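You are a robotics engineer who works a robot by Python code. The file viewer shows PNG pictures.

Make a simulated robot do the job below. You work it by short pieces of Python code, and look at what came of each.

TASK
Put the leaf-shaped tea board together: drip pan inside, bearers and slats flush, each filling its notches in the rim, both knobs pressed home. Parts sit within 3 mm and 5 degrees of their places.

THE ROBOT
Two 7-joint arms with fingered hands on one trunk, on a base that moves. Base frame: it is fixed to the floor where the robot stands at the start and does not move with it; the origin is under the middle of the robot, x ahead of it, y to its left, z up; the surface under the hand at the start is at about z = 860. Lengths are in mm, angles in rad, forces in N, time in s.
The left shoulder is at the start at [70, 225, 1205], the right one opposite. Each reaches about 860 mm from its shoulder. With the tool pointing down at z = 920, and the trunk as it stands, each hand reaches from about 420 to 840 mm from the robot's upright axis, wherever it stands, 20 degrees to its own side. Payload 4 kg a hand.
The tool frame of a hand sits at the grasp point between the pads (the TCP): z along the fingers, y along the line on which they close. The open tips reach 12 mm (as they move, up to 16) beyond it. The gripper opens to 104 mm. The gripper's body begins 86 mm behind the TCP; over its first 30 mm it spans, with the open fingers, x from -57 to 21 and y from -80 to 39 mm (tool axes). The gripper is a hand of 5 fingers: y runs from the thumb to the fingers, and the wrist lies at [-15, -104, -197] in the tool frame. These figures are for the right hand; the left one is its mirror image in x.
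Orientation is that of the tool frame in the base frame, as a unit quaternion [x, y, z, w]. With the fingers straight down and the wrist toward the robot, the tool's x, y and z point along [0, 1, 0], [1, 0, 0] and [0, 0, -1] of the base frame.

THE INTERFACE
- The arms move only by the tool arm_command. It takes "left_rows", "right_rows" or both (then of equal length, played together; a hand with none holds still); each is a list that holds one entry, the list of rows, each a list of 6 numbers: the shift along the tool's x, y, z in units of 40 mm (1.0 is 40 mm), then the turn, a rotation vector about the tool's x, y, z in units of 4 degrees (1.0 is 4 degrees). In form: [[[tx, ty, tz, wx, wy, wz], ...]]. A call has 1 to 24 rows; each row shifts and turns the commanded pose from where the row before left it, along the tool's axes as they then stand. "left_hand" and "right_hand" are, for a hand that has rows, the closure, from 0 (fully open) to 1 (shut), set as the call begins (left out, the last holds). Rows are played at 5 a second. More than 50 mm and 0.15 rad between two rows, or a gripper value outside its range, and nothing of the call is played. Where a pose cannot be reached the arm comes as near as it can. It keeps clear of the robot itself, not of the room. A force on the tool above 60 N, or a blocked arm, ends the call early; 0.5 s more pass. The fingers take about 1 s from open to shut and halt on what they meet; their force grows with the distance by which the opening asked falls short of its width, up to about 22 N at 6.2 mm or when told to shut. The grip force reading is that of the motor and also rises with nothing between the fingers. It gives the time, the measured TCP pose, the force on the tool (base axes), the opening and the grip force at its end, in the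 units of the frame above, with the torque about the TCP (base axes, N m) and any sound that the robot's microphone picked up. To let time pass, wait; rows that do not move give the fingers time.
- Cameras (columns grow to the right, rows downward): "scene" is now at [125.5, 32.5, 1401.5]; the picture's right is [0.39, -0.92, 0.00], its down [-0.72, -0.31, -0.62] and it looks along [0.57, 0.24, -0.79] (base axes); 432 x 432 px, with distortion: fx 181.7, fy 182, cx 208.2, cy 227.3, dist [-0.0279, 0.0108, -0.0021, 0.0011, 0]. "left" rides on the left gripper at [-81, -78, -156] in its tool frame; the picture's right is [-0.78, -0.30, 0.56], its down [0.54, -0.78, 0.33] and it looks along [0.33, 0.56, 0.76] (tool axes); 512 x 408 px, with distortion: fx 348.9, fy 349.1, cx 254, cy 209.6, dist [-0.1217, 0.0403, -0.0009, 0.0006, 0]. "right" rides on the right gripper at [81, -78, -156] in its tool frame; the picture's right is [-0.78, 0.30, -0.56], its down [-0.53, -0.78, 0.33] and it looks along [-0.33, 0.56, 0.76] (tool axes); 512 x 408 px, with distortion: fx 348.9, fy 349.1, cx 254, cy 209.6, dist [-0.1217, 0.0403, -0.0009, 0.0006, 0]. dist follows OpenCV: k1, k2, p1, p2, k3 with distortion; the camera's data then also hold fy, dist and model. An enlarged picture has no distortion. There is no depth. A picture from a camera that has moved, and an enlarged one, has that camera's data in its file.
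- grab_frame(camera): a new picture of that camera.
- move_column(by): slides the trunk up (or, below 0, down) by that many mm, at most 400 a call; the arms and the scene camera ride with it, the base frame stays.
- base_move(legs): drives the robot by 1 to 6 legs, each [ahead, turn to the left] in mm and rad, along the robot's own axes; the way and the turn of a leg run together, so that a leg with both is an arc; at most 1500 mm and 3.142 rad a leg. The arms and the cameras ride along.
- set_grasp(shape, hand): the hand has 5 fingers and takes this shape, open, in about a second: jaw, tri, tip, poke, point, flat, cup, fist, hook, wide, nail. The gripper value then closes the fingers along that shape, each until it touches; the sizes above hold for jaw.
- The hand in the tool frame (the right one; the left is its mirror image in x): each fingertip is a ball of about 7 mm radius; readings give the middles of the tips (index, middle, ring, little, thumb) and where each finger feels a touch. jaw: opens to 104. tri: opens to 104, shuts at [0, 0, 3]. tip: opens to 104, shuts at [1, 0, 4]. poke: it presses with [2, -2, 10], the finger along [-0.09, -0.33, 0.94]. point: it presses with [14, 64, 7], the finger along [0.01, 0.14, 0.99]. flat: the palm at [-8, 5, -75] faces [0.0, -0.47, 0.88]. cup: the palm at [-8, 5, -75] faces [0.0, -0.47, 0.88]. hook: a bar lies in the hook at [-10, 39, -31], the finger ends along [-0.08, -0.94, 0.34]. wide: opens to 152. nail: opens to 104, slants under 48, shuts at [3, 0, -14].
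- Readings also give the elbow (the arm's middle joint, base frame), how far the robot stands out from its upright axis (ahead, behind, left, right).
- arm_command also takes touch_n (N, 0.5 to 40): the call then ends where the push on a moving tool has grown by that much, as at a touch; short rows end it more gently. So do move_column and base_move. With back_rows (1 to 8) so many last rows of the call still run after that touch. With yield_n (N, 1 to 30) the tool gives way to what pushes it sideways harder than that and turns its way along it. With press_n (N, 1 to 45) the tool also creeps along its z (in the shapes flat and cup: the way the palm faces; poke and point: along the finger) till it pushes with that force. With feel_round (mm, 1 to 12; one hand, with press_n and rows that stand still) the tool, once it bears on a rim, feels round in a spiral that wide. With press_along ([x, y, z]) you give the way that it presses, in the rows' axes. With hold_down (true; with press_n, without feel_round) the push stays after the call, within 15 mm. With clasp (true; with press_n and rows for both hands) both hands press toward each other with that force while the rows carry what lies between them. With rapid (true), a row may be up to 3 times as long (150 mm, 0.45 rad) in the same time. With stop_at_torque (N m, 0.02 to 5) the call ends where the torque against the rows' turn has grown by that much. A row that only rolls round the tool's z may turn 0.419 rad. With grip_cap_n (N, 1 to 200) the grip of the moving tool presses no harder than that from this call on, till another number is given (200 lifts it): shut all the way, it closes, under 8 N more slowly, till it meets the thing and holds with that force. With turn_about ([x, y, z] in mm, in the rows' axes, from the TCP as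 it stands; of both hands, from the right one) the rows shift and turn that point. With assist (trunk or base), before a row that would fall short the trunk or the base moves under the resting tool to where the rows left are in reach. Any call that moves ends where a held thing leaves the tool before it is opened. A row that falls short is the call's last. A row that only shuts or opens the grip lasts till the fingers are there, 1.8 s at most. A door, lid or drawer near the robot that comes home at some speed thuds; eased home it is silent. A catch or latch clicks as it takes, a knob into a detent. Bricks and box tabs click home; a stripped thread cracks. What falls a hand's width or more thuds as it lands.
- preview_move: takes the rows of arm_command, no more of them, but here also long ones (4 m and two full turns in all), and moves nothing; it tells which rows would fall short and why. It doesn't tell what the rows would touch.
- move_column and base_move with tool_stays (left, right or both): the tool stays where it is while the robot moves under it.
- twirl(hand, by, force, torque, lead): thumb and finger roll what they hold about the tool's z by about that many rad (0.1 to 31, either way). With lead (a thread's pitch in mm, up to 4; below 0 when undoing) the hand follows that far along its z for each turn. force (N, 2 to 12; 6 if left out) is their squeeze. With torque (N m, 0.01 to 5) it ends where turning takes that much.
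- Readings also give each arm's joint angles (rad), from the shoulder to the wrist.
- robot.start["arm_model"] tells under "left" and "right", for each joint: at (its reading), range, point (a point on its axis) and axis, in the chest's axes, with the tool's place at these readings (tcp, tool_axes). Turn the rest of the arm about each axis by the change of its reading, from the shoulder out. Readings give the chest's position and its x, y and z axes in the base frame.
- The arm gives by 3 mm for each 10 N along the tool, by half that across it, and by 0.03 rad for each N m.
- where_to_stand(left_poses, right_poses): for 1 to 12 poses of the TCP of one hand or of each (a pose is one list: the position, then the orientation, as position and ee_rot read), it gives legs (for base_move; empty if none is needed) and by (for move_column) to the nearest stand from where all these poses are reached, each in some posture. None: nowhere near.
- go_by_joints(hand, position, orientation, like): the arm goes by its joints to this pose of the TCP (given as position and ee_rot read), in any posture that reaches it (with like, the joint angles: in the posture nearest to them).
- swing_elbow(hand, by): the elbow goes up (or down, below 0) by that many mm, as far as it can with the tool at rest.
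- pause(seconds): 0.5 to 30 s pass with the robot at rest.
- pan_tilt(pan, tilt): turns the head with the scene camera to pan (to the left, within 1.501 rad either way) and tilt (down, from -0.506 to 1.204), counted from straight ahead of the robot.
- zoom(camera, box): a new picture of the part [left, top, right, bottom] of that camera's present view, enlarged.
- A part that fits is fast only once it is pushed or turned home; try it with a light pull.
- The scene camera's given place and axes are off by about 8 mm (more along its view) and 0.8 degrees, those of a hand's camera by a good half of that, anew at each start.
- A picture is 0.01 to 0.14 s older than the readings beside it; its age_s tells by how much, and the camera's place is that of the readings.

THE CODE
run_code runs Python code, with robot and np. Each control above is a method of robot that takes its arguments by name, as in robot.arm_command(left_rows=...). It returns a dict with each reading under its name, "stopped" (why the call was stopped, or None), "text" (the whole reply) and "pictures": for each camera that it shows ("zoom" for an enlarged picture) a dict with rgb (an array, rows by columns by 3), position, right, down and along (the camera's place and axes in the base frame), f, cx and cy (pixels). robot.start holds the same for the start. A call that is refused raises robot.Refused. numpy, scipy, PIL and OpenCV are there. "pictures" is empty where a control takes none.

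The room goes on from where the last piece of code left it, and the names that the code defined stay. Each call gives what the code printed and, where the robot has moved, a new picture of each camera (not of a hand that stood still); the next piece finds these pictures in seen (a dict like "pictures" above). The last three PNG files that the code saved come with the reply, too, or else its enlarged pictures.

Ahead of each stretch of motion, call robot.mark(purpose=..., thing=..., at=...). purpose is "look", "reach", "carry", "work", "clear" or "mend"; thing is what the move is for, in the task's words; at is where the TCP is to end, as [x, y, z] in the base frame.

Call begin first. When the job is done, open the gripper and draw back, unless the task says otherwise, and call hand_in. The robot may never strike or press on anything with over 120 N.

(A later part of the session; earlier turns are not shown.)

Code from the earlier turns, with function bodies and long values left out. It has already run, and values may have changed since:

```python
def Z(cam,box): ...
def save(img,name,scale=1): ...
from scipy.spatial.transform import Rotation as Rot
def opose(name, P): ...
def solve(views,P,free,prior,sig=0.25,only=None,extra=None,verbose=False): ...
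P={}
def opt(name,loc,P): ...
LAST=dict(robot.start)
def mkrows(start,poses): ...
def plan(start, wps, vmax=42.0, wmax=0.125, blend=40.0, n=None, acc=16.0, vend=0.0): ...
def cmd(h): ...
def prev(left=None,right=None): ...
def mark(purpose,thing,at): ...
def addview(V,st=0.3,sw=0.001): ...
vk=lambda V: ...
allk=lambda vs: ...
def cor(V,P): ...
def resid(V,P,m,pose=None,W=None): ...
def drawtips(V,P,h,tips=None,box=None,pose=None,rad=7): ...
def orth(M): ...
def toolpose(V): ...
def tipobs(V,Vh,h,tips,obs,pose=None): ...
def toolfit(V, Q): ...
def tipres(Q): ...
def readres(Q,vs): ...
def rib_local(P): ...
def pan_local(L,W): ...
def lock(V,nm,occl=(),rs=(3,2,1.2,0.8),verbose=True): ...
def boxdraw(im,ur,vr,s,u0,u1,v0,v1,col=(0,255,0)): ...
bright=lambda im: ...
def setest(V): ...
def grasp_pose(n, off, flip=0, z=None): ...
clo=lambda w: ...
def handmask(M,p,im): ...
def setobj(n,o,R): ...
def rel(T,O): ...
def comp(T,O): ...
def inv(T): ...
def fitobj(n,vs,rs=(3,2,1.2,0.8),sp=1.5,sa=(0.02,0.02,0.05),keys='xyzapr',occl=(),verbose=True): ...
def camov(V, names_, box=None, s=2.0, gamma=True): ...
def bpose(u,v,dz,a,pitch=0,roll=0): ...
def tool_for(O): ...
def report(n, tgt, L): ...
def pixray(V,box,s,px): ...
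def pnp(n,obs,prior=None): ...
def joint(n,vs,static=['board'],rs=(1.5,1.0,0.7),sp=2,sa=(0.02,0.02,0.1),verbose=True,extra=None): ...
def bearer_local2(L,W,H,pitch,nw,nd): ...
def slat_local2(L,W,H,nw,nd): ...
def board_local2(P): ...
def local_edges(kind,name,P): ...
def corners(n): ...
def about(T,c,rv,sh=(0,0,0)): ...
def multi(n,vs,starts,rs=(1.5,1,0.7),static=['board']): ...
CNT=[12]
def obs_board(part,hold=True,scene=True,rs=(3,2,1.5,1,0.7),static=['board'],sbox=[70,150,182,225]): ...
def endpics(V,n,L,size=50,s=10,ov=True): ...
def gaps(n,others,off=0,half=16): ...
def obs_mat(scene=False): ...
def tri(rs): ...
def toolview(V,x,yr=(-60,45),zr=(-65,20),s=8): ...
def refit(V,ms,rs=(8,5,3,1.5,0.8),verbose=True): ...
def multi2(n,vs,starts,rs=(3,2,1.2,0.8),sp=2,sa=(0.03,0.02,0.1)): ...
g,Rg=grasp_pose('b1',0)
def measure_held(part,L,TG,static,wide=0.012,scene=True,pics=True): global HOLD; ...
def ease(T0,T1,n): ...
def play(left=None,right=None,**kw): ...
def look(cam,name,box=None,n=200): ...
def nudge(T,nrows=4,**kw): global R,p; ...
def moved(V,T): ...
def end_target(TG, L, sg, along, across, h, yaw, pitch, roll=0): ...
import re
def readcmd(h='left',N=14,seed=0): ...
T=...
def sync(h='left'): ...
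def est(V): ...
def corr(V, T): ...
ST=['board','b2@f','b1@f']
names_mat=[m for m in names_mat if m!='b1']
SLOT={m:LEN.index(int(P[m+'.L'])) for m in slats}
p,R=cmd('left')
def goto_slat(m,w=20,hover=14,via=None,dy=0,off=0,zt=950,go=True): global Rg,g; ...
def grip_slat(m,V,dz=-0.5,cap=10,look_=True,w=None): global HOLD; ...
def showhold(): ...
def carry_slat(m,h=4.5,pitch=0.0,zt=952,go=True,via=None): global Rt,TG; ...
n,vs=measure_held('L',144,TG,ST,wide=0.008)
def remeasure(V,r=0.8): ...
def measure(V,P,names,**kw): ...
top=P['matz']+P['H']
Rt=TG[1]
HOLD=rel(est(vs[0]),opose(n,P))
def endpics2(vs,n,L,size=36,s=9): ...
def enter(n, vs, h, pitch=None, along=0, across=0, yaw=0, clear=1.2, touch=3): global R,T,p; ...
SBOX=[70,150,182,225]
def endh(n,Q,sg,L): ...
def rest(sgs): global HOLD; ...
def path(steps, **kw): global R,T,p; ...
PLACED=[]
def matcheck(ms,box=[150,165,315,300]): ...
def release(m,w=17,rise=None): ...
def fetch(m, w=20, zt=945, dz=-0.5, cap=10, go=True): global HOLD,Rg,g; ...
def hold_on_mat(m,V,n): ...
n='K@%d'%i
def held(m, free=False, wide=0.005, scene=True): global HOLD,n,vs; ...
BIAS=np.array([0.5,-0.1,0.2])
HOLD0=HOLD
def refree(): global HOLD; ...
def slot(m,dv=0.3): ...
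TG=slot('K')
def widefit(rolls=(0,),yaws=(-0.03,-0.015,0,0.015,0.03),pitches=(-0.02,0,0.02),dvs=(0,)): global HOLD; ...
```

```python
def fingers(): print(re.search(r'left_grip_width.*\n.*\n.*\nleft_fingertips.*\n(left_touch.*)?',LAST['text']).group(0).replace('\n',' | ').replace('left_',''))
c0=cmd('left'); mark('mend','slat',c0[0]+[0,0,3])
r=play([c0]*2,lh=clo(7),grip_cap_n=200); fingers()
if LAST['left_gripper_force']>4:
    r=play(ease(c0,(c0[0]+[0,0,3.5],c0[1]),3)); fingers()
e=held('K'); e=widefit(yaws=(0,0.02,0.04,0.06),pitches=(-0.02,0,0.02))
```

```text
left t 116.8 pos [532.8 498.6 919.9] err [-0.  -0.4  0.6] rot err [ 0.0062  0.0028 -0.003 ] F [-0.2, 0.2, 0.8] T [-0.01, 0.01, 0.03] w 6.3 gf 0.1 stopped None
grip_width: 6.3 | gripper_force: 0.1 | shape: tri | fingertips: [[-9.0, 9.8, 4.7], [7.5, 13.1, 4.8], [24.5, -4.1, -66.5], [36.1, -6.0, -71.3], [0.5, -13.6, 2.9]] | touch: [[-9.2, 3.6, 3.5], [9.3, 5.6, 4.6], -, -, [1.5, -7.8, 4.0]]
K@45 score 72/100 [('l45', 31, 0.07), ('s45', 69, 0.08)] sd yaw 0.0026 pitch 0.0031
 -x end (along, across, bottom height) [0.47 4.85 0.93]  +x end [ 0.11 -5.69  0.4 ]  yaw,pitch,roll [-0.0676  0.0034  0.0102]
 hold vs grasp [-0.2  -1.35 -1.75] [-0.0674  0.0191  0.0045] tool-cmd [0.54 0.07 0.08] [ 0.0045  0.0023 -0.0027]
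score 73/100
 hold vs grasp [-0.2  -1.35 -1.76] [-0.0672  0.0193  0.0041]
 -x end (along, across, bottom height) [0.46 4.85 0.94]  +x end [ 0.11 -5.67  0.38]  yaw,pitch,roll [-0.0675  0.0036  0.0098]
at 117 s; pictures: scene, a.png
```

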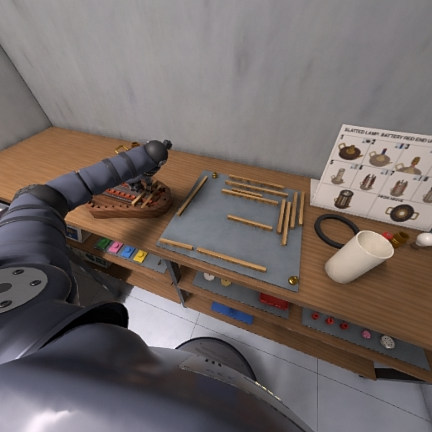

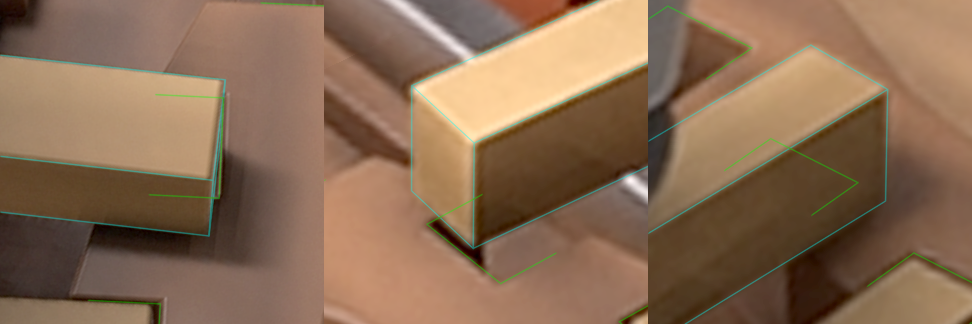

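```python
c0=cmd('left'); mark('mend','slat',c0[0]+[0,0,3])
r=play([c0]*2,lh=1.0,grip_cap_n=10); fingers()
r=path([(0,0,1.2,0,0),(0,0.1,2.6,0.008,0.004),(-0.1,0.4,3.3,0.024,0.010),(-0.2,0.7,3.4,0.042,0.016),(-0.2,0.9,3.4,0.052,0.02)]); fingers()
e=held('K'); e=widefit(yaws=(-0.02,0,0.02,0.04),pitches=(-0.02,0,0.02))
```

```text
left t 117.9 pos [532.9 498.5 919.6] err [ 0.1 -0.5  0.3] rot err [ 0.0062  0.0028 -0.003 ] F [-0.2, -0.3, 0.2] T [0.02, -0.02, 0.02] w 5.5 gf 10.3 stopped None
grip_width: 5.5 | gripper_force: 10.3 | shape: tri | fingertips: [[-7.7, 9.9, 3.8], [8.3, 10.6, 3.9], [25.2, -6.1, -64.0], [37.2, -6.0, -68.9], [0.5, -13.0, 3.0]] | touch: [[-8.0, 3.5, 4.1], [7.8, 5.5, 4.3], -, -, [0.9, -8.0, 3.2]]
left t 119.4 pos [531.7 498.7 923.8] err [-0.9 -1.1  1.1] rot err [-0.0018 -0.0004 -0.0007] F [-1.2, 0.1, 0.1] T [-0.01, 0.04, -0.01] w 5.5 gf 9.8 stopped None
grip_width: 5.5 | gripper_force: 9.8 | shape: tri | fingertips: [[-7.7, 9.9, 3.8], [8.3, 10.6, 3.9], [25.1, -3.9, -65.1], [37.4, -5.1, -70.4], [0.5, -13.0, 3.0]] | touch: [[-8.0, 3.8, 3.5], [9.0, 5.2, 3.9], -, -, [1.0, -8.0, 4.1]]
K@46 score 69/97 [('l46', 31, 0.07), ('s46', 66, 0.08)] sd yaw 0.0022 pitch 0.0028
 -x end (along, across, bottom height) [-0.14  0.18  6.69]  +x end [-0.21 -0.1   1.78]  yaw,pitch,roll [-0.0018  0.0315  0.0005]
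 hold vs grasp [-0.07 -1.34 -1.78] [-0.0565  0.0301  0.0027] tool-cmd [ 0.69 -0.21  0.19] [-0.0026 -0.0007  0.0003]
score 69/97
 hold vs grasp [-0.08 -1.35 -1.77] [-0.0562  0.0304  0.0024]
 -x end (along, across, bottom height) [-0.14  0.18  6.68]  +x end [-0.22 -0.05  1.72]  yaw,pitch,roll [-0.0014  0.0318  0.0002]
at 119 s; pictures: scene, left, a.png
```

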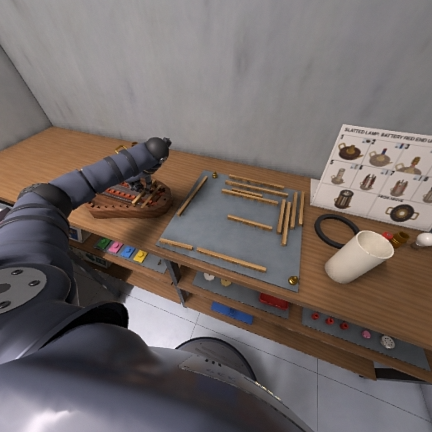

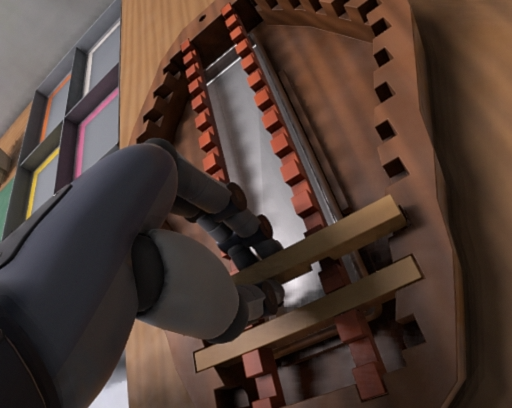

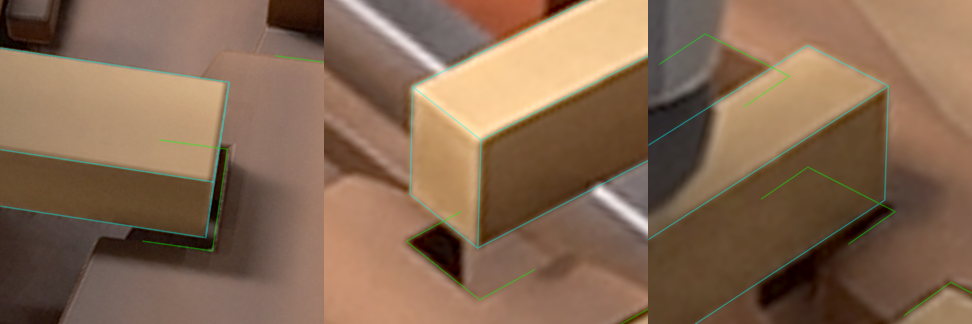

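```python
mark('carry','slat',cmd('left')[0]+[0,0.5,-4])
r=path([(0,0.45,-0.5,0,0),(0,0.5,-1.6,0,0),(0,0.5,-2.9,0,0),(0,0.4,-4.2,0,0)],touch_n=3); fingers()
e=held('K'); moved(vs[0],T)
```

```text
left t 120.5 pos [533.4 498.9 918. ] err [ 0.8 -1.3 -0.5] rot err [-0.0018 -0.0004 -0.0007] F [-0.3, -0.3, -0.6] T [0.01, 0.01, 0.05] w 4.8 gf 10.4 stopped None
grip_width: 4.8 | gripper_force: 10.4 | shape: tri | fingertips: [[-7.7, 9.9, 3.8], [8.3, 10.6, 3.9], [24.7, -4.1, -64.6], [37.4, -5.1, -70.4], [1.7, -12.4, 3.7]] | touch: [[-7.7, 4.0, 4.6], [9.4, 5.0, 4.3], -, -, [1.2, -7.1, 3.2]]
K@47 score 68/99 [('l47', 30, 0.1), ('s47', 66, 0.08)] sd yaw 0.0026 pitch 0.0033
 -x end (along, across, bottom height) [0.09 2.08 0.69]  +x end [ 0.06 -0.41 -1.1 ]  yaw,pitch,roll [-0.016   0.0115 -0.0027]
 hold vs grasp [ 0.1  -0.95 -1.55] [-0.0704  0.0098 -0.0002] tool-cmd [ 0.83 -0.14  0.18] [-0.0029 -0.0004 -0.    ]
moved [ 0.14  0.42 -4.19] [-0.0003  0.0003 -0.0004] asked [-0.   0.4 -4.2] [-0.  0. -0.]
at 120 s; pictures: scene, left, a.png
```

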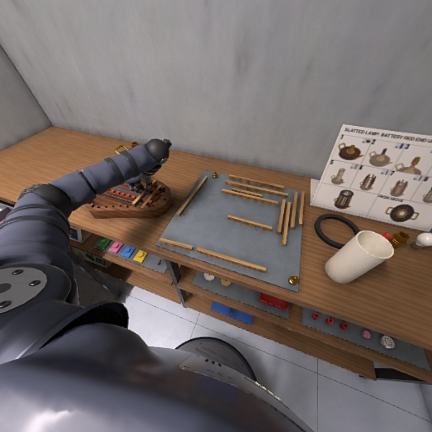

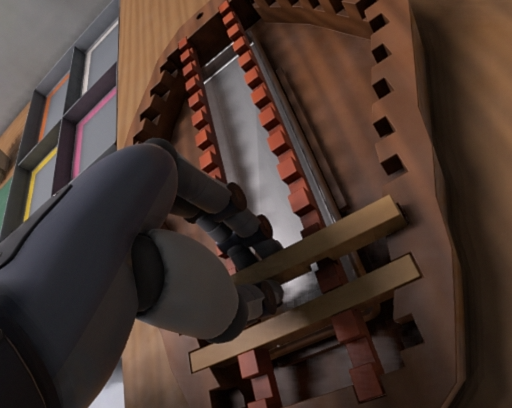

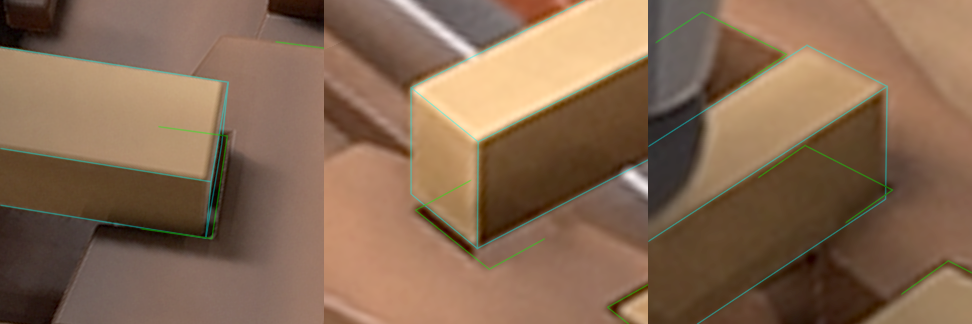

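```python
mark('work','slat',cmd('left')[0]+[0,-0.7,-3])
r=path([(0,-0.2,-0.2,0.005,0),(0,-0.5,-0.6,0.011,0),(0,-0.8,-1.2,0.016,0),(0,-0.8,-2.2,0.017,0),(0,-0.6,-3.3,0.017,-0.004)],touch_n=3); fingers()
e=held('K'); moved(vs[0],T)
```

```text
left t 121.8 pos [533.5 498.6 916.2] err [ 0.9 -1.   1. ] rot err [-0.0018  0.0014 -0.0057] F [0.7, 0.5, -0.7] T [0.01, 0.01, -0.01] w 4.8 gf 9.3 stopped None
grip_width: 4.8 | gripper_force: 9.3 | shape: tri | fingertips: [[-7.7, 9.9, 3.8], [8.3, 10.6, 3.9], [24.7, -4.1, -64.6], [37.4, -5.1, -70.4], [1.7, -12.4, 3.7]] | touch: [[-7.8, 3.1, 4.4], [9.2, 5.4, 4.3], -, -, [0.9, -7.3, 3.3]]
K@48 score 70/96 [('l48', 31, 0.08), ('s48', 66, 0.07)] sd yaw 0.0021 pitch 0.0027
 -x end (along, across, bottom height) [-0.62 -0.02 -0.43]  +x end [-0.7  -0.2  -5.56]  yaw,pitch,roll [-0.0011  0.0329 -0.0022]
 hold vs grasp [ 0.1  -1.16 -1.77] [-0.0695  0.0312 -0.    ] tool-cmd [ 0.45 -0.28  0.48] [-0.0029  0.0036 -0.003 ]
moved [-0.44 -0.74 -3.01] [0.0003 0.0001 0.014 ] asked [-0.04 -0.61 -3.3 ] [-0.    -0.004  0.017]
at 122 s; pictures: scene, left, a.png
```

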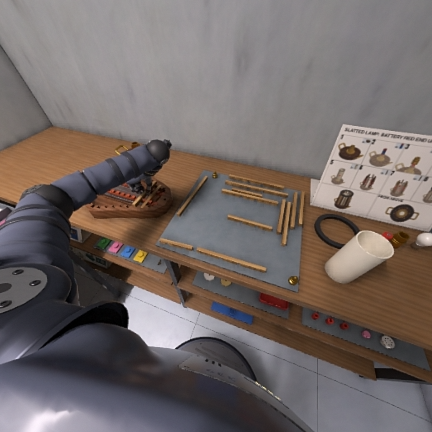

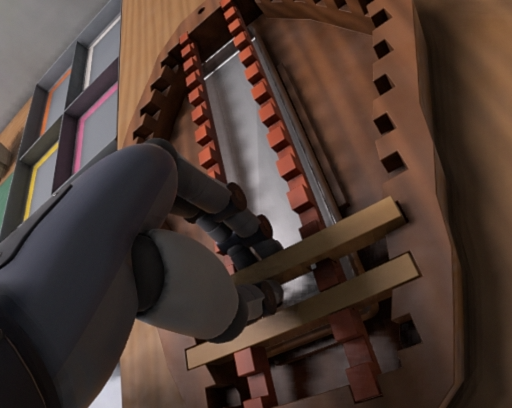

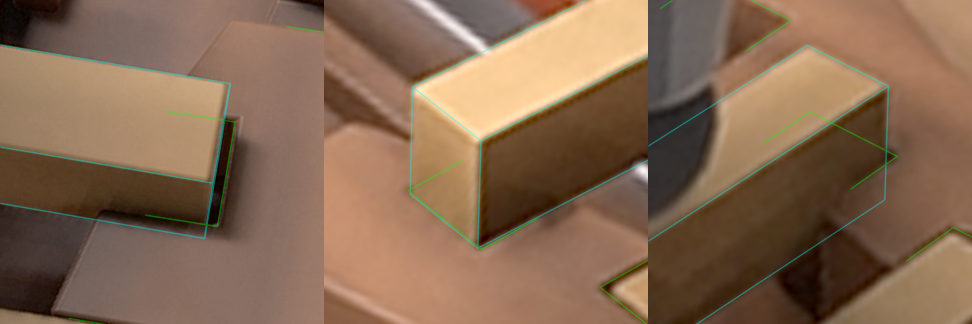

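```python
mark('carry','slat',cmd('left')[0]+[0.6,0,-4])
r=path([(0.55,0,-0.2,0,-0.004),(0.65,0,-1.0,0,-0.014),(0.65,0,-2.4,0,-0.024),(0.65,0,-4.0,0,-0.028)],touch_n=3); fingers()
e=held('K'); moved(vs[0],T)
```

```text
left t 122.9 pos [532.2 498.8 910.6] err [-0.9 -0.8 -0.6] rot err [-0.0013  0.0014 -0.0021] F [0.1, -0.5, -0.1] T [0.01, 0.0, 0.0] w 4.8 gf 10.2 stopped None
grip_width: 4.8 | gripper_force: 10.2 | shape: tri | fingertips: [[-7.7, 9.9, 3.8], [8.3, 10.6, 3.9], [24.7, -4.1, -64.6], [37.4, -5.1, -70.4], [1.7, -12.4, 3.7]] | touch: [[-8.0, 3.9, 3.4], [8.7, 5.3, 4.1], -, -, [1.0, -7.3, 2.7]]
K@49 score 65/93 [('l49', 30, 0.07), ('s49', 65, 0.07)] sd yaw 0.0027 pitch 0.0032
 -x end (along, across, bottom height) [-0.13  0.64 -9.02]  +x end [-0.13 -0.12 -7.6 ]  yaw,pitch,roll [-0.0049 -0.0091  0.0072]
 hold vs grasp [ 0.24 -0.9  -1.31] [-0.0743  0.0185  0.0065] tool-cmd [ 0.04 -0.33 -0.37] [ 0.      0.0025 -0.0021]
moved [ 0.09 -0.03 -4.87] [ 0.0027 -0.0293  0.0009] asked [ 0.49 -0.   -4.01] [-0.    -0.028  0.   ]
at 123 s; pictures: scene, left, a.png
```

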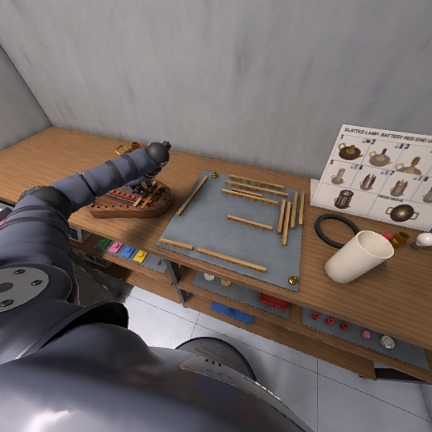

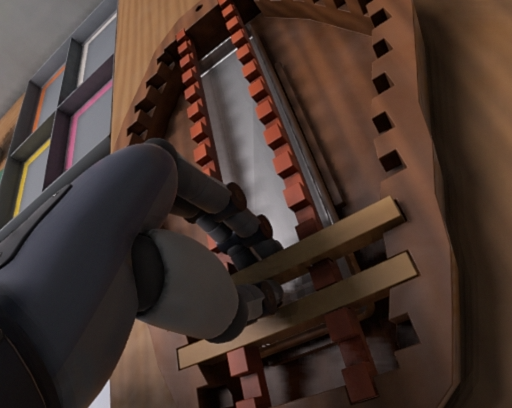

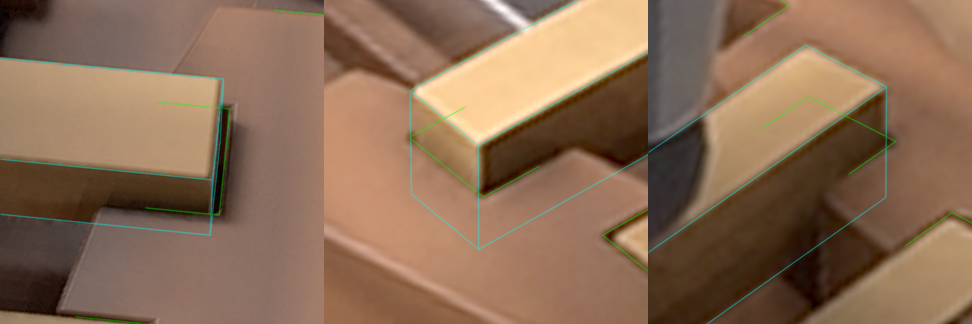

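```python
mark('carry','slat',cmd('left')[0]+[0,0,-2])
r=path([(0.1,0,-0.9,0,0.005),(0.1,0,-1.8,0,0.009)],touch_n=2.5); fingers()
c0=cmd('left'); mark('clear','slat',c0[0]+[0,1,4])
r=play([(c0[0]+Rt@np.array([0,0.8,0.5]),c0[1]),(c0[0]+Rt@np.array([0,1.2,1.5]),c0[1])],lh=clo(13)); fingers()
def seated(ms,vs_=None,dzs=(0,3,7),pic=True):
    # height of placed slats, with their place in plan held to the notches
    global vs
    if vs_ is None:
        i=CNT[0];CNT[0]+=1; vs_=[look('left','l%d'%i),look('scene','s%d'%i,SBOX,72)]
        for V in vs_: lock(V,ST+[x for x in PLACED if x.split('@')[0] not in ms],verbose=False,rs=(2.5,1.5,0.8))
    vs=vs_; out={}
    for m in ms:
        nn=m+'@f'; L=P[m+'.L']; T0=bpose(0,(SLOT[m]-6.5)*26,0,0); best=None; ks=[nn+'.'+k for k in 'xyzapr']
        for za in dzs:
            for zb in dzs:
                setobj(nn,*T0); pr={k:(P[k],s) for k,s in zip(ks,(0.4,0.4,10,0.003,0.1,0.02))}
                setobj(nn,*bpose(0,(SLOT[m]-6.5)*26,(za+zb)/2,0,(za-zb)/L))
                for r_ in (1.5,0.8):
                    for V in vs: measure(V,P,[nn],r=r_,piece=8,maxn=24)
                    for V in vs:
                        for q in V['meas']:
                            if q['name']==nn:
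                                k=q['I']<4; q['I'],q['D'],q['S']=q['I'][k],q['D'][k],q['S'][k]
                    solve(vs,P,ks,pr,sig=0.2,only=[nn])
                e=np.concatenate([resid(V,P,q) for V in vs for q in V['meas'] if q['name']==nn]); sc=float(np.exp(-(e/0.2)**2).sum())
                if best is None or sc>best[0]: best=(sc,len(e),opose(nn,P))
        setobj(nn,*best[2]); d,Rr=rel(T0,best[2]); out[m]=[d+Rr@np.array([s*L/2,0,0])-[s*L/2,0,0] for s in (-1,1)]
        print(m,'score %.0f/%d'%best[:2],'top at near end',np.round(out[m][0],1),'far end',np.round(out[m][1],1))
    if pic: save(np.concatenate([endpics(vs[0],nn,L,36,9)[:,324:]]+[endpics(V,nn,L,36,9) for V in vs[1:]],1),'a.png')
    return out
PLACED.append('K@f'); setobj('K@f',*slot('K',0))
o=seated(['L','K'])
```

```text
left t 123.5 pos [533.3 499.4 909.6] err [ 0.  -0.2  0.2] rot err [-0.0052 -0.0018 -0.0041] F [-0.5, 0.6, -0.7] T [-0.02, 0.03, -0.03] w 4.8 gf 10.1 stopped None
grip_width: 4.8 | gripper_force: 10.1 | shape: tri | fingertips: [[-7.7, 9.9, 3.8], [8.3, 10.6, 3.9], [24.7, -4.1, -64.6], [37.4, -5.1, -70.4], [1.7, -12.4, 3.7]] | touch: [[-7.7, 3.4, 4.0], [9.3, 5.1, 3.5], -, -, [0.9, -6.6, 2.9]]
left t 125.0 pos [534.1 501.4 911.1] err [0.9 0.6 0.2] rot err [-0.0054  0.0001 -0.002 ] F [-0.3, 0.9, -0.9] T [0.01, -0.01, 0.0] w 11.8 gf 0.0 stopped None
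grip_width: 11.8 | gripper_force: 0.0 | shape: tri | fingertips: [[-8.3, 13.2, 4.2], [8.4, 14.0, 4.5], [24.7, -4.1, -64.6], [37.4, -5.1, -70.4], [1.9, -15.8, 3.3]] | touch: [-, -, -, -, [0.1, -19.4, 4.8]]
L score 47/66 top at near end [-0.  -0.1 -0. ] far end [-0.   0.  -0.1]
K score 21/55 top at near end [0.  0.3 6.7] far end [0.  0.4 6.8]
at 125 s; pictures: scene, left, a.png
```

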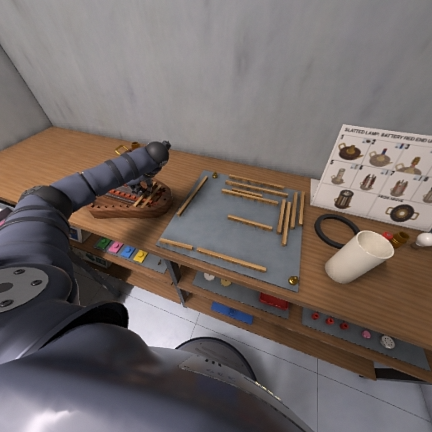

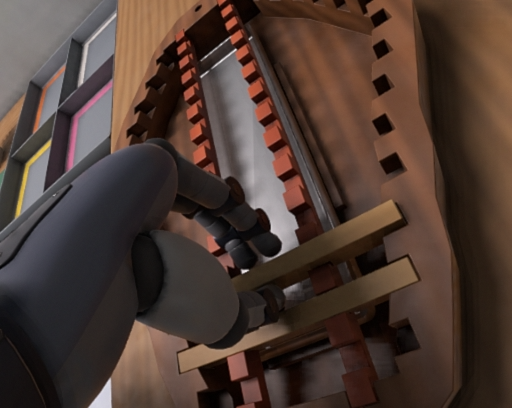

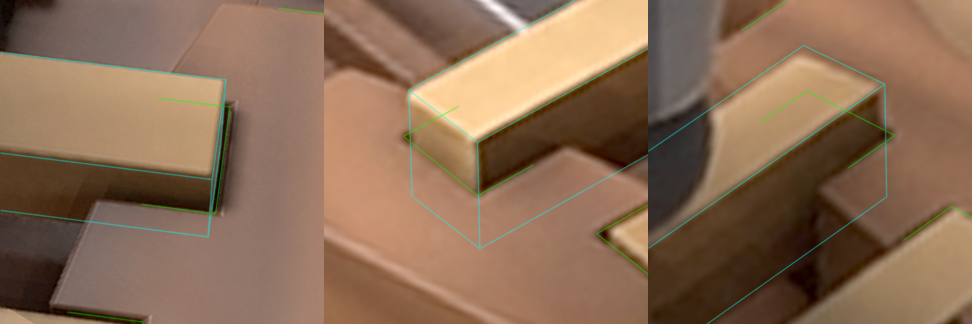

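```python
PLACED.remove('K@f'); n='K@f'; TG=slot('K',0)
e=widefit(yaws=(0,),pitches=(0,0.01),dvs=(-0.5,0))
for b,u in (('b1@f',-30),('b2@f',30)):
    fitobj(b,vs,rs=(0.8,),verbose=False,occl=['K@f','L@f']); report(b,bpose(u,0,0,-np.pi/2),380)
a=Z('left',[270,215,400,320]); save(bright(a['rgb']),'b.png',1.8)
a=Z('scene',[133,188,163,218]); save(bright(a['rgb']),'c.png',2)
```

```text
score 64/89
 hold vs grasp [ 0.83 -2.39 -0.06] [-0.0704  0.0203 -0.0693]
 -x end (along, across, bottom height) [-0.03  0.1  -9.58]  +x end [-0.03  0.06 -9.79]  yaw,pitch,roll [-0.0003  0.0013 -0.0725]
 -x end (along, across, bottom height) [  0.17  -0.11 -15.44]  +x end [  0.17  -0.26 -15.32]  yaw,pitch,roll [-0.0004 -0.0003  0.0142]
 -x end (along, across, bottom height) [ -0.3   -0.4  -15.43]  +x end [ -0.3   -0.29 -15.27]  yaw,pitch,roll [ 0.0003 -0.0004  0.0082]
at 125 s; pictures: a.png, b.png, c.png
```

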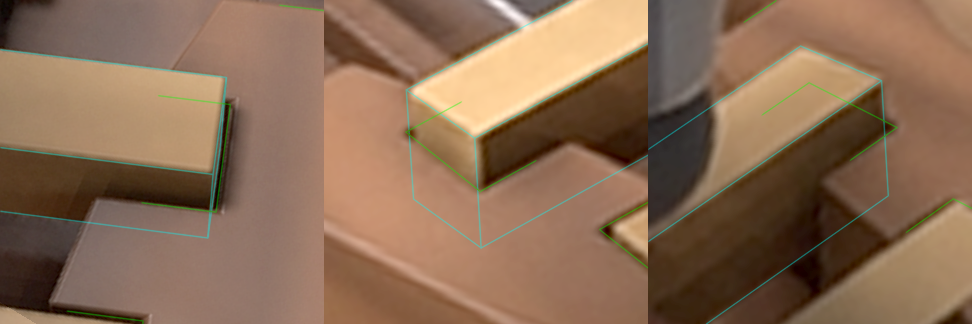

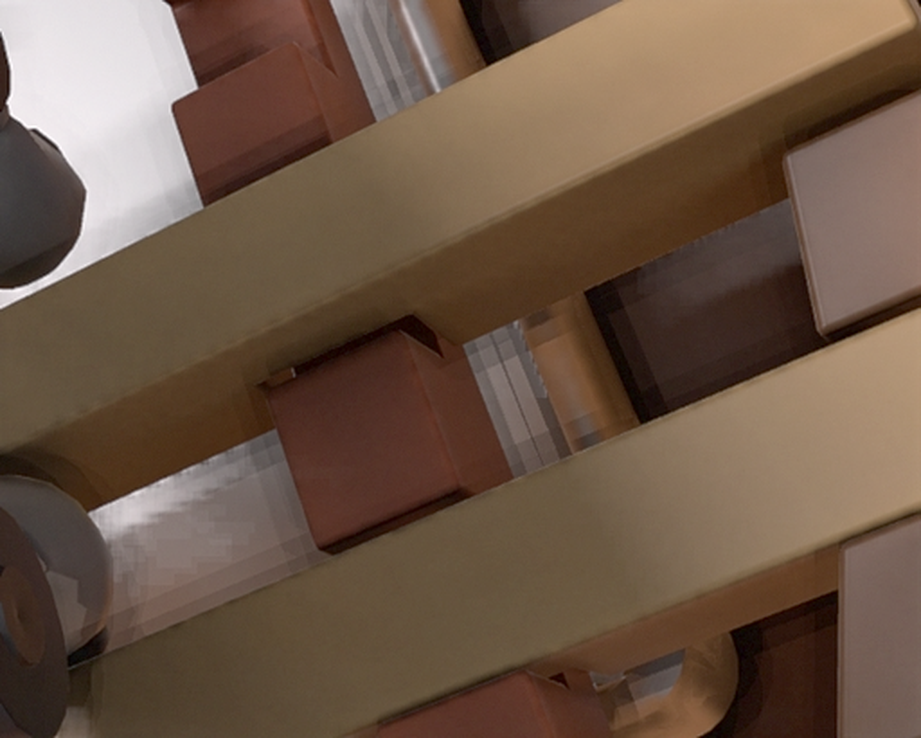

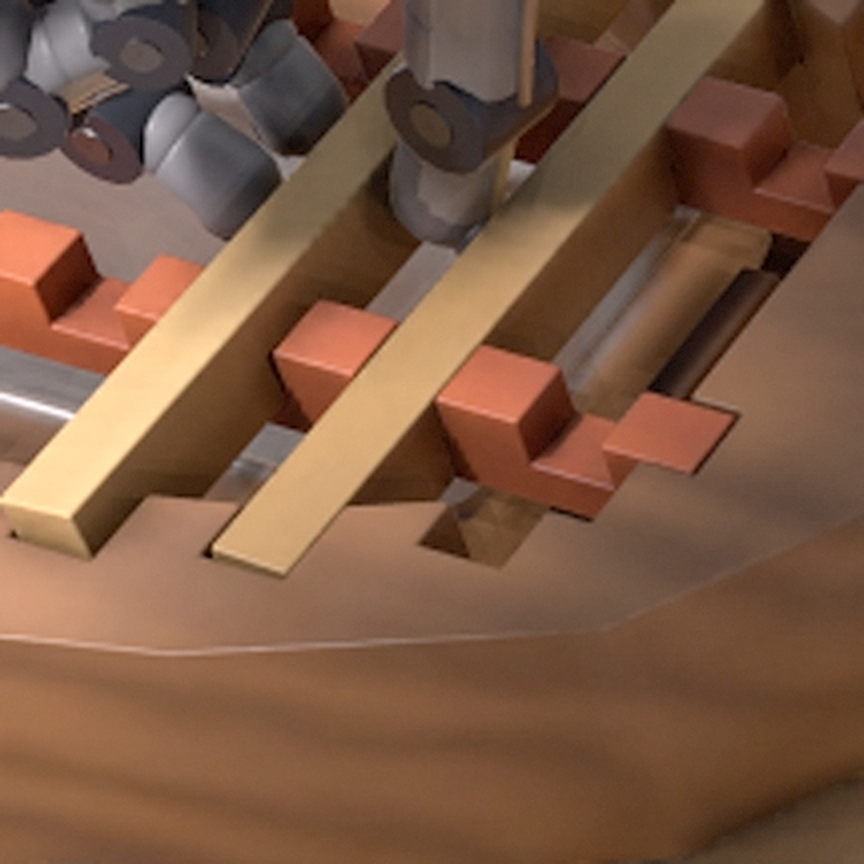

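```python
c0=cmd('left'); mark('clear','slat',c0[0]+[0,-2,16])
r=play([(c0[0]+Rt@np.array([0,y,z]),c0[1]) for y,z in ((-0.6,1.5),(-1.3,4),(-1.8,9),(-2,15))]); fingers()
PLACED.append('K@f')
o=seated(['L','K'])
```

```text
left t 126.4 pos [533.  498.4 926.8] err [-0.3 -0.4  0.9] rot err [-0.0054  0.0001 -0.002 ] F [0.0, -0.5, 0.4] T [0.02, 0.03, -0.01] w 13.0 gf 0.1 stopped None
grip_width: 13.0 | gripper_force: 0.1 | shape: tri | fingertips: [[-8.2, 14.2, 4.2], [8.4, 14.0, 4.5], [24.5, -5.7, -60.9], [37.1, -7.5, -67.2], [0.8, -15.0, 3.1]] | 
L score 53/66 top at near end [-0.1 -0.2 -0.1] far end [-0.1 -0.2 -0.1]
K score 44/58 top at near end [-0.1 -0.  -0.1] far end [-0.1  0.1  0.1]
at 126 s; pictures: scene, left, a.png
```

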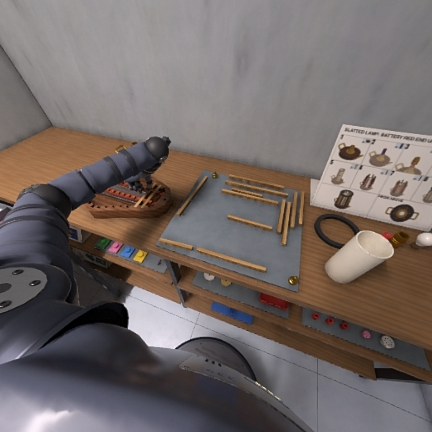

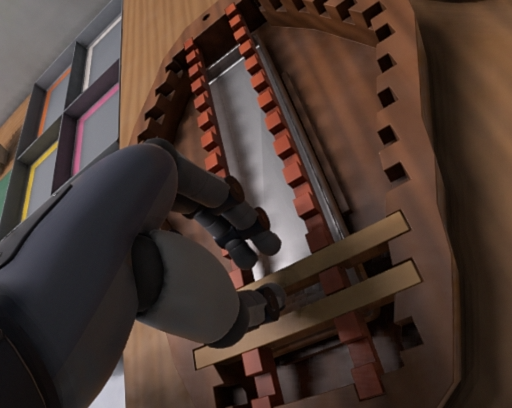

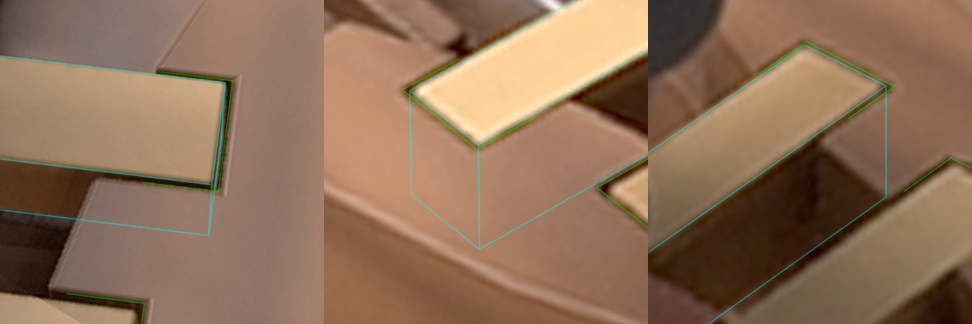

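```python
def pv(pl):
    txt=robot.preview_move(left_rows=[mkrows(cmd('left'),pl if len(pl)<=24 else [pl[int(round(i))] for i in np.linspace(0,len(pl)-1,24)])])['text']
    ok='every row' in txt; print(len(pl),'rows;','in reach' if ok else txt[:600]); return ok
def fetch(m,w=20,zt=945,dz=-0.7,cap=10,go=True,via=None):
    global g,Rg,HOLD,HOLD0
    g,Rg=grasp_pose(m,0); p,R=cmd('left'); t=np.array([g[0],g[1],top+dz])-BIAS
    d=t-p; d[2]=0; u=d/np.linalg.norm(d)
    wps=[(np.array([p[0],p[1],zt])+u*20,R)]+(via or [])+[(np.array([t[0],t[1],zt-8])-u*20,Rg),(t+[0,0,26],Rg)]
    pl=plan(cmd('left'),wps,blend=22,vmax=45,wmax=0.14,acc=16,vend=6)+[(t+[0,0,z],Rg) for z in (17,9,3.5,0.8,0)]
    print(gaps(m,names_mat))
    if not pv(pl) or not go: return None,None
    mark('reach','slat',t)
    r=play(pl,lh=None if w is None else clo(w))
    if r['stopped']: sync(); return None,None
    return close_on(m,cap)
def close_on(m,cap=10):
    global HOLD0
    c0=cmd('left')
    r=play([c0]*2,lh=1.0,grip_cap_n=cap); fingers()
    i=CNT[0];CNT[0]+=1
    V=look('left','l%d'%i); lock(V,[x for x in names_mat if x!=m],occl=names_mat,verbose=False)
    print([(q['name'],len(q['I']),round(float(np.median(np.abs(resid(V,P,q)))),2)) for q in V['meas']],'tool-cmd',np.round(est(V)[0]-c0[0],2))
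    n=m+'@%d'%i; hold_on_mat(m,V,n); HOLD0=HOLD; save(camov(V,[n],[170,60,512,370],2.0),'a.png')
    return V,n
V,n=fetch('N')
```

```text
[]
20 rows; in reach
left t 130.7 pos [386.7 275.6 883.5] err [ 0.1 -0.4  0.7] rot err [0.0026 0.003  0.0027] F [-0.9, -0.9, -0.1] T [0.04, 0.05, 0.01] w 18.0 gf 0.0 stopped None
left t 131.8 pos [386.6 275.5 883.5] err [ 0.  -0.5  0.7] rot err [-0.0002  0.0028  0.0027] F [0.5, -0.5, -0.4] T [-0.01, 0.0, -0.03] w 7.3 gf 10.2 stopped None
grip_width: 7.3 | gripper_force: 10.2 | shape: tri | fingertips: [[-9.5, 10.8, 5.1], [8.7, 11.3, 4.1], [25.1, -6.9, -57.8], [35.9, -7.7, -65.5], [0.1, -12.3, 1.9]] | touch: [[-9.2, 5.3, 4.0], [8.8, 6.1, 4.0], -, -, [0.4, -7.3, 2.5]]
[('I', 40, 0.07), ('M', 11, 0.04)] tool-cmd [-0.22 -0.42  0.05]
score 22.9/28 hold [ 0.2   0.56 -0.86] yaw,pitch,roll [-0.0319 -0.0015 -0.0551]
at 132 s; pictures: scene, left, a.png
```

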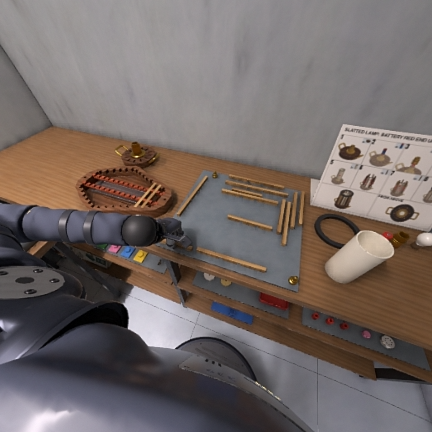

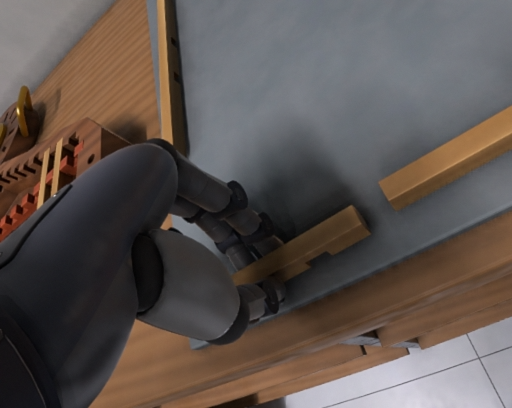

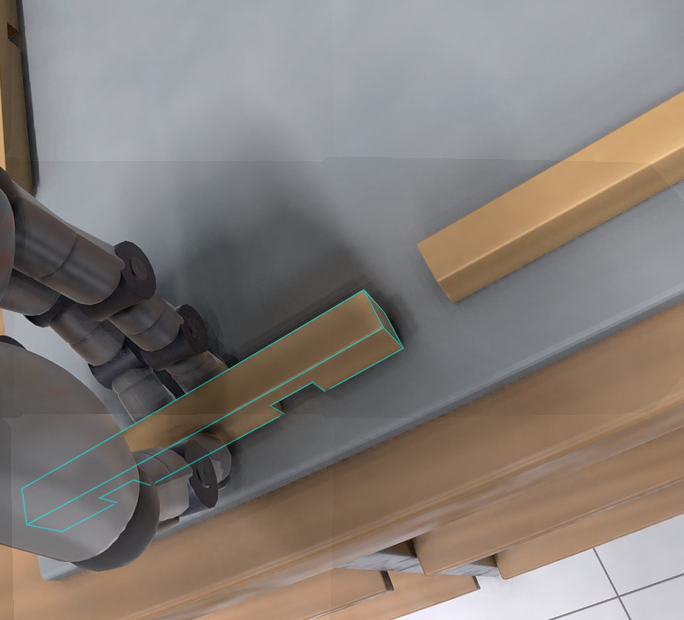

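```python
import inspect
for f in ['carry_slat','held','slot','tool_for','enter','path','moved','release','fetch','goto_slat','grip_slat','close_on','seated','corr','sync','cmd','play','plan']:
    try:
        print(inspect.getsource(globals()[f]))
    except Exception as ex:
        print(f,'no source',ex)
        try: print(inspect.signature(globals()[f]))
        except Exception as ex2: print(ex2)
from PIL import Image
Image.fromarray(np.zeros((8,8,3),np.uint8)).save('x.png')
```

```text
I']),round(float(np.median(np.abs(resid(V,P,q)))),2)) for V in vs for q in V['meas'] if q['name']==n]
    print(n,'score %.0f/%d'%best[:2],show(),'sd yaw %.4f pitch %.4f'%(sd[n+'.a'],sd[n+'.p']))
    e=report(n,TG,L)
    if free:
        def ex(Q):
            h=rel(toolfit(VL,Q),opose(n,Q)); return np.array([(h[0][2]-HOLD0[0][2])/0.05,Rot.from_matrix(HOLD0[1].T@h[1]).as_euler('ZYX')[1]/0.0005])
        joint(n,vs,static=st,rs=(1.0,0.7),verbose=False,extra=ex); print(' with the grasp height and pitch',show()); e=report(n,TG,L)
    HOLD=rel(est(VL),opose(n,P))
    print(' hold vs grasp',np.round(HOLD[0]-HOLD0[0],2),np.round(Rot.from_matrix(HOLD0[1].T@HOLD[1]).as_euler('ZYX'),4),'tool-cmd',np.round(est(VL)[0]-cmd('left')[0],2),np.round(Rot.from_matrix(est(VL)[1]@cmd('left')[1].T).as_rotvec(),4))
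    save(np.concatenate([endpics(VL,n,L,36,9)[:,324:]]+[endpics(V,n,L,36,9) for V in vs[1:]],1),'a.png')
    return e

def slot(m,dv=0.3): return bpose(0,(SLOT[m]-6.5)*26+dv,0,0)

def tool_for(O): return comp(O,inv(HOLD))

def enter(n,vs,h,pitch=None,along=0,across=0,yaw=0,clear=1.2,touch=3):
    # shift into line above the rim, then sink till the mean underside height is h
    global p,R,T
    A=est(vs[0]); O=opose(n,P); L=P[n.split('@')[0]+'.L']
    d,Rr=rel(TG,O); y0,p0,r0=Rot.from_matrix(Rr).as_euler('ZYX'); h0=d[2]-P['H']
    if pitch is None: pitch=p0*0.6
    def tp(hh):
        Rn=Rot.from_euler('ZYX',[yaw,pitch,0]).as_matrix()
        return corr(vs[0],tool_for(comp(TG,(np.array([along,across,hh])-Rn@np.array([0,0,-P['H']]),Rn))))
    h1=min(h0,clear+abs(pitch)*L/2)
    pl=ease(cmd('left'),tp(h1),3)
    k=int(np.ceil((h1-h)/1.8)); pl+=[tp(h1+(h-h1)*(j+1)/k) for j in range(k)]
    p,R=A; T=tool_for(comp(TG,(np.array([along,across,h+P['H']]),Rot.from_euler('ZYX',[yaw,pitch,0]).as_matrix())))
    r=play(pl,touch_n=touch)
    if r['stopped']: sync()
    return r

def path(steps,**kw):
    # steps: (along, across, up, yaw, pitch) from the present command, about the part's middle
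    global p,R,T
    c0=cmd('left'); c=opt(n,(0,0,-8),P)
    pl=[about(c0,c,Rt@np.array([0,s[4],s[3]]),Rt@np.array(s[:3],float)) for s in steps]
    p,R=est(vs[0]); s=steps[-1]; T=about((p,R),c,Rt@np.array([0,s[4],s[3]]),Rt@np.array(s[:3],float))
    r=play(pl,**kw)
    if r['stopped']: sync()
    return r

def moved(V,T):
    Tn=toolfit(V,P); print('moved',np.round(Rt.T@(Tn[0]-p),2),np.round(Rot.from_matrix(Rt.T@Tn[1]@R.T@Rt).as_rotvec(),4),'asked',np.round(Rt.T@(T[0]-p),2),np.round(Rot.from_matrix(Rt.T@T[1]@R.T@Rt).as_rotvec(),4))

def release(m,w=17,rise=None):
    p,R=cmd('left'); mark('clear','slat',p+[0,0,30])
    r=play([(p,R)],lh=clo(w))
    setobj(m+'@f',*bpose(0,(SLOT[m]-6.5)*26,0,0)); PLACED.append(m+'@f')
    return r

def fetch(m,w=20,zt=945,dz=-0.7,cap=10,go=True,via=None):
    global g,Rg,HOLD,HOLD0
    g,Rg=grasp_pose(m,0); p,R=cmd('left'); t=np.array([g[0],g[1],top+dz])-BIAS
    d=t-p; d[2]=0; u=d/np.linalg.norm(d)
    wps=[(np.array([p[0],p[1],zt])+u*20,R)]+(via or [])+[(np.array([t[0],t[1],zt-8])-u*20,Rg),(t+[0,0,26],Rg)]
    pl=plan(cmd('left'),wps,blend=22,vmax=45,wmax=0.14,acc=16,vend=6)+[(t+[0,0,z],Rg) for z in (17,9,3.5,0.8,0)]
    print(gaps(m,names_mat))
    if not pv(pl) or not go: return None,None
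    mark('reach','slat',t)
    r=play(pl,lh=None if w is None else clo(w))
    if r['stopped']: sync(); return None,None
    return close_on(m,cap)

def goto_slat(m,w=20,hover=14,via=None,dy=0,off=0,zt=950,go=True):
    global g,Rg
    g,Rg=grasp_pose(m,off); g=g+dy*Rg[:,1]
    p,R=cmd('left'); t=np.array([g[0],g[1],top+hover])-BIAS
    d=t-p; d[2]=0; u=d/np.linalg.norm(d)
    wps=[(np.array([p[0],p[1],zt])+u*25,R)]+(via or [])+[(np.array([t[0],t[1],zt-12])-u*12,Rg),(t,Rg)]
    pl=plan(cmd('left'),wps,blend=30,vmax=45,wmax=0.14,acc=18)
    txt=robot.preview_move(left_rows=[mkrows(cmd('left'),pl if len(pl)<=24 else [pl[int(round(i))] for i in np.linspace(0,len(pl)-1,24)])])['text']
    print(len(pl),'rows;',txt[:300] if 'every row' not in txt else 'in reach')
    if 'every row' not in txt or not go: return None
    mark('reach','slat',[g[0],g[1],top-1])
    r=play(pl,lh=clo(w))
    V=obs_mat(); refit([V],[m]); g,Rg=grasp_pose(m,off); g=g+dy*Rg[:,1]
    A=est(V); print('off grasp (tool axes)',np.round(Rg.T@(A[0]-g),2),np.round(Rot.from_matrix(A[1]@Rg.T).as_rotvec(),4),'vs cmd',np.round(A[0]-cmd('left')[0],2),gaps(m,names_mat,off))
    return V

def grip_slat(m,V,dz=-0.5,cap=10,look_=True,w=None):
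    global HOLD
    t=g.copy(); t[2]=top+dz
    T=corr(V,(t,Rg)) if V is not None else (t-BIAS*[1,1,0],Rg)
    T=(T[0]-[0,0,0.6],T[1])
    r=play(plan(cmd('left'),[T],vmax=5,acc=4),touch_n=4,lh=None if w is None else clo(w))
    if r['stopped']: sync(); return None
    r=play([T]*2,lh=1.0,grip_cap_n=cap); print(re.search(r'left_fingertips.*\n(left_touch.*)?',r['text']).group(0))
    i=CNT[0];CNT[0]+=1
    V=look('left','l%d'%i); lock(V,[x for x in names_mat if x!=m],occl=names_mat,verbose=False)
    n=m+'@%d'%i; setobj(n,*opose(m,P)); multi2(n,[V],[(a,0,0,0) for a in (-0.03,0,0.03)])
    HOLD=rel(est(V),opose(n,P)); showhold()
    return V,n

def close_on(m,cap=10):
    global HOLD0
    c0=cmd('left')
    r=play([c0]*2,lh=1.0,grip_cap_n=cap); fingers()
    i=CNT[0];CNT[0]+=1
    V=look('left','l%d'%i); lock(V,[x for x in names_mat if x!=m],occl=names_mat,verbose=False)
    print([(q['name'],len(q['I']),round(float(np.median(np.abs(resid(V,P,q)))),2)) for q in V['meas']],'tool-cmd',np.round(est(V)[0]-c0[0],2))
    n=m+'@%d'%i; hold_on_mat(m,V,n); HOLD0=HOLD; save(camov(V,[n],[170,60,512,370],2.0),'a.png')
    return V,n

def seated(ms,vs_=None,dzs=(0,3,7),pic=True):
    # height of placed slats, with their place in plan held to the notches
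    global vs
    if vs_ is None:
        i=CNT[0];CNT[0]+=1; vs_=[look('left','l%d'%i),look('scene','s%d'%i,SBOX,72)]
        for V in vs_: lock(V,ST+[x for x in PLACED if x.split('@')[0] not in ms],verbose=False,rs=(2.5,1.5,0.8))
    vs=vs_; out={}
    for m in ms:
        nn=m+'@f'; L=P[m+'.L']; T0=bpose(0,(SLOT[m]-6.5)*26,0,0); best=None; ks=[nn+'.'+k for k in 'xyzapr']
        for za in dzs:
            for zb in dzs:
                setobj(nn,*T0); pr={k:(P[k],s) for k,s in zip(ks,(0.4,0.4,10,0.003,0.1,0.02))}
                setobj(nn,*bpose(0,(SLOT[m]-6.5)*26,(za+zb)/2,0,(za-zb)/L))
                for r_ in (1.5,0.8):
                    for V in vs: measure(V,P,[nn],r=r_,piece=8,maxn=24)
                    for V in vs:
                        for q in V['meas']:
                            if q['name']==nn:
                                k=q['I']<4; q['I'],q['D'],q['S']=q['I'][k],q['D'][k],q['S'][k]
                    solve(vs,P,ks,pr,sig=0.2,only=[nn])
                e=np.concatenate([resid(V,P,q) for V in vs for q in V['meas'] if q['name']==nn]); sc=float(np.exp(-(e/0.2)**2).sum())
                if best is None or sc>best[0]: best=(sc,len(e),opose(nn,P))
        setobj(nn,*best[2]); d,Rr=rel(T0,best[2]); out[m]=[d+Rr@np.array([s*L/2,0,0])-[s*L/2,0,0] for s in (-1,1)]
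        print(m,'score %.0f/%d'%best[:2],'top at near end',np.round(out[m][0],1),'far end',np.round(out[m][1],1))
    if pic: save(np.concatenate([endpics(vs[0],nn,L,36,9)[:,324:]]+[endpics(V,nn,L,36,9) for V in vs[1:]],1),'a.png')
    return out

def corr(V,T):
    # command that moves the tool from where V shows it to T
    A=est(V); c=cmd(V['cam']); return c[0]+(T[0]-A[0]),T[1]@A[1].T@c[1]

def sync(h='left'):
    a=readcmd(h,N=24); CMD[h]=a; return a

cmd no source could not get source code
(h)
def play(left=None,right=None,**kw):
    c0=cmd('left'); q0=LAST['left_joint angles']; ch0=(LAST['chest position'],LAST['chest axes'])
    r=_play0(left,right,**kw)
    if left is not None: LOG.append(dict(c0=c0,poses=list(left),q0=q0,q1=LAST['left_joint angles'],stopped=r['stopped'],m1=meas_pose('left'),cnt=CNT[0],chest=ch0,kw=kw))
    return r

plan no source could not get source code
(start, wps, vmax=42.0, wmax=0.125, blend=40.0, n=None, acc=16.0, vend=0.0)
at 132 s; pictures: x.png
```

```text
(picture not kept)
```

```python
Image.fromarray(np.zeros((8,8,3),np.uint8)).save('x.png')
```

```text
at 132 s; pictures: x.png
```

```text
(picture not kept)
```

```python
print(names_mat, HOLD[0])
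r=carry_slat('N',h=4,pitch=0.02)
if r is not None: e=held('N')
```

```text
['A', 'B', 'C', 'D', 'E', 'F', 'G', 'H', 'I', 'J', 'M', 'N'] [ 0.19527558  0.55697976 -0.85511856]
18 rows; left hand would fall short: row 3 (row 3: joint 4 at its end (1 is at the shoulder); short by 19.0 mm and 0.0 rad; another posture of the arm reaches the last pose; with assist the robot looks for a place from which the rows are in reach)
left fingertips at the last pose, as now bent (base frame): [[544.0, 457.0, 919.0], [526.0, 456.0, 921.0], [514.0, 434.0, 982.0], [503.0, 431.0, 989.0], [537.0,
at 132 s; pictures: scene
```

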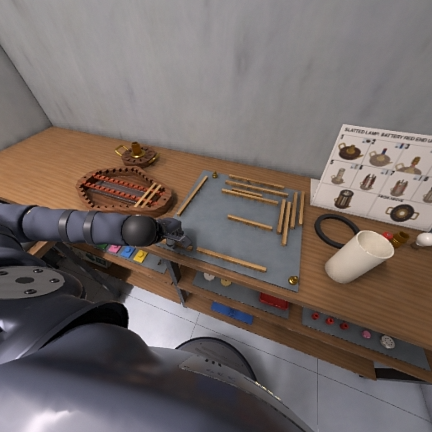

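```python
print({k:np.round(P['N.'+k],3) for k in 'xyza'}, {k:np.round(P['M.'+k],3) for k in 'xyza'},{k:np.round(P['I.'+k],3) for k in 'xyza'})
print(cmd('left')[0], np.round(cmd('left')[1],3), LAST['left_joint angles'])
print(robot.start['arm_model']['left'])
def carry_slat(m,h=4.5,pitch=0.0,zt=952,go=True,via=None,first=None):
    global TG,Rt
    TG=slot(m); Rt=TG[1]; L=P[m+'.L']
    T=tool_for(comp(TG,(np.array([0,0,P['H']+h]),Rot.from_euler('Y',pitch).as_matrix()))); T=(T[0]-BIAS,T[1])
    p,R=cmd('left'); d=T[0]-p; d[2]=0; u=d/np.linalg.norm(d)
    wps=(first if first is not None else [(np.array([p[0],p[1],zt-14]),R),(np.array([p[0],p[1],zt])+u*25,R)])+(via or [])+[(np.array([T[0][0],T[0][1],zt])-u*10,T[1]),T]
    pl=plan(cmd('left'),wps,blend=25,vmax=42,wmax=0.135,acc=12)
    txt=robot.preview_move(left_rows=[mkrows(cmd('left'),pl if len(pl)<=24 else [pl[int(round(i))] for i in np.linspace(0,len(pl)-1,24)])])['text']
    print(len(pl),'rows;',txt[:400] if 'every row' not in txt else 'in reach')
    if not go: print(np.round([x[0] for x in pl]))
    if 'every row' not in txt or not go: return None
    mark('carry','slat',tool_for(comp(TG,(np.array([0,0,8.]),np.eye(3))))[0])
    r=play(pl); print(re.search(r'left_fingertips.*\n(left_touch.*)?',r['text']).group(0),LAST['left_joint angles'])
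    if m in names_mat: names_mat.remove(m)
    return r
p,R=cmd('left')
carry_slat('N',h=4,pitch=0.02,zt=940,go=False,first=[(p+[2,0,14],R),(p+[55,10,45],R)])
Image.fromarray(np.zeros((8,8,3),np.uint8)).save('x.png')
```

```text
Traceback (most recent call last):
  File "code90", line 1, in <module>
    print({k:np.round(P['N.'+k],3) for k in 'xyza'}, {k:np.round(P['M.'+k],3) for k in 'xyza'},{k:np.round(P['I.'+k],3) for k in 'xyza'})
                      ~^^^^^^^^
KeyError: 'N.z'
at 132 s; pictures: none, as the robot has not moved
```

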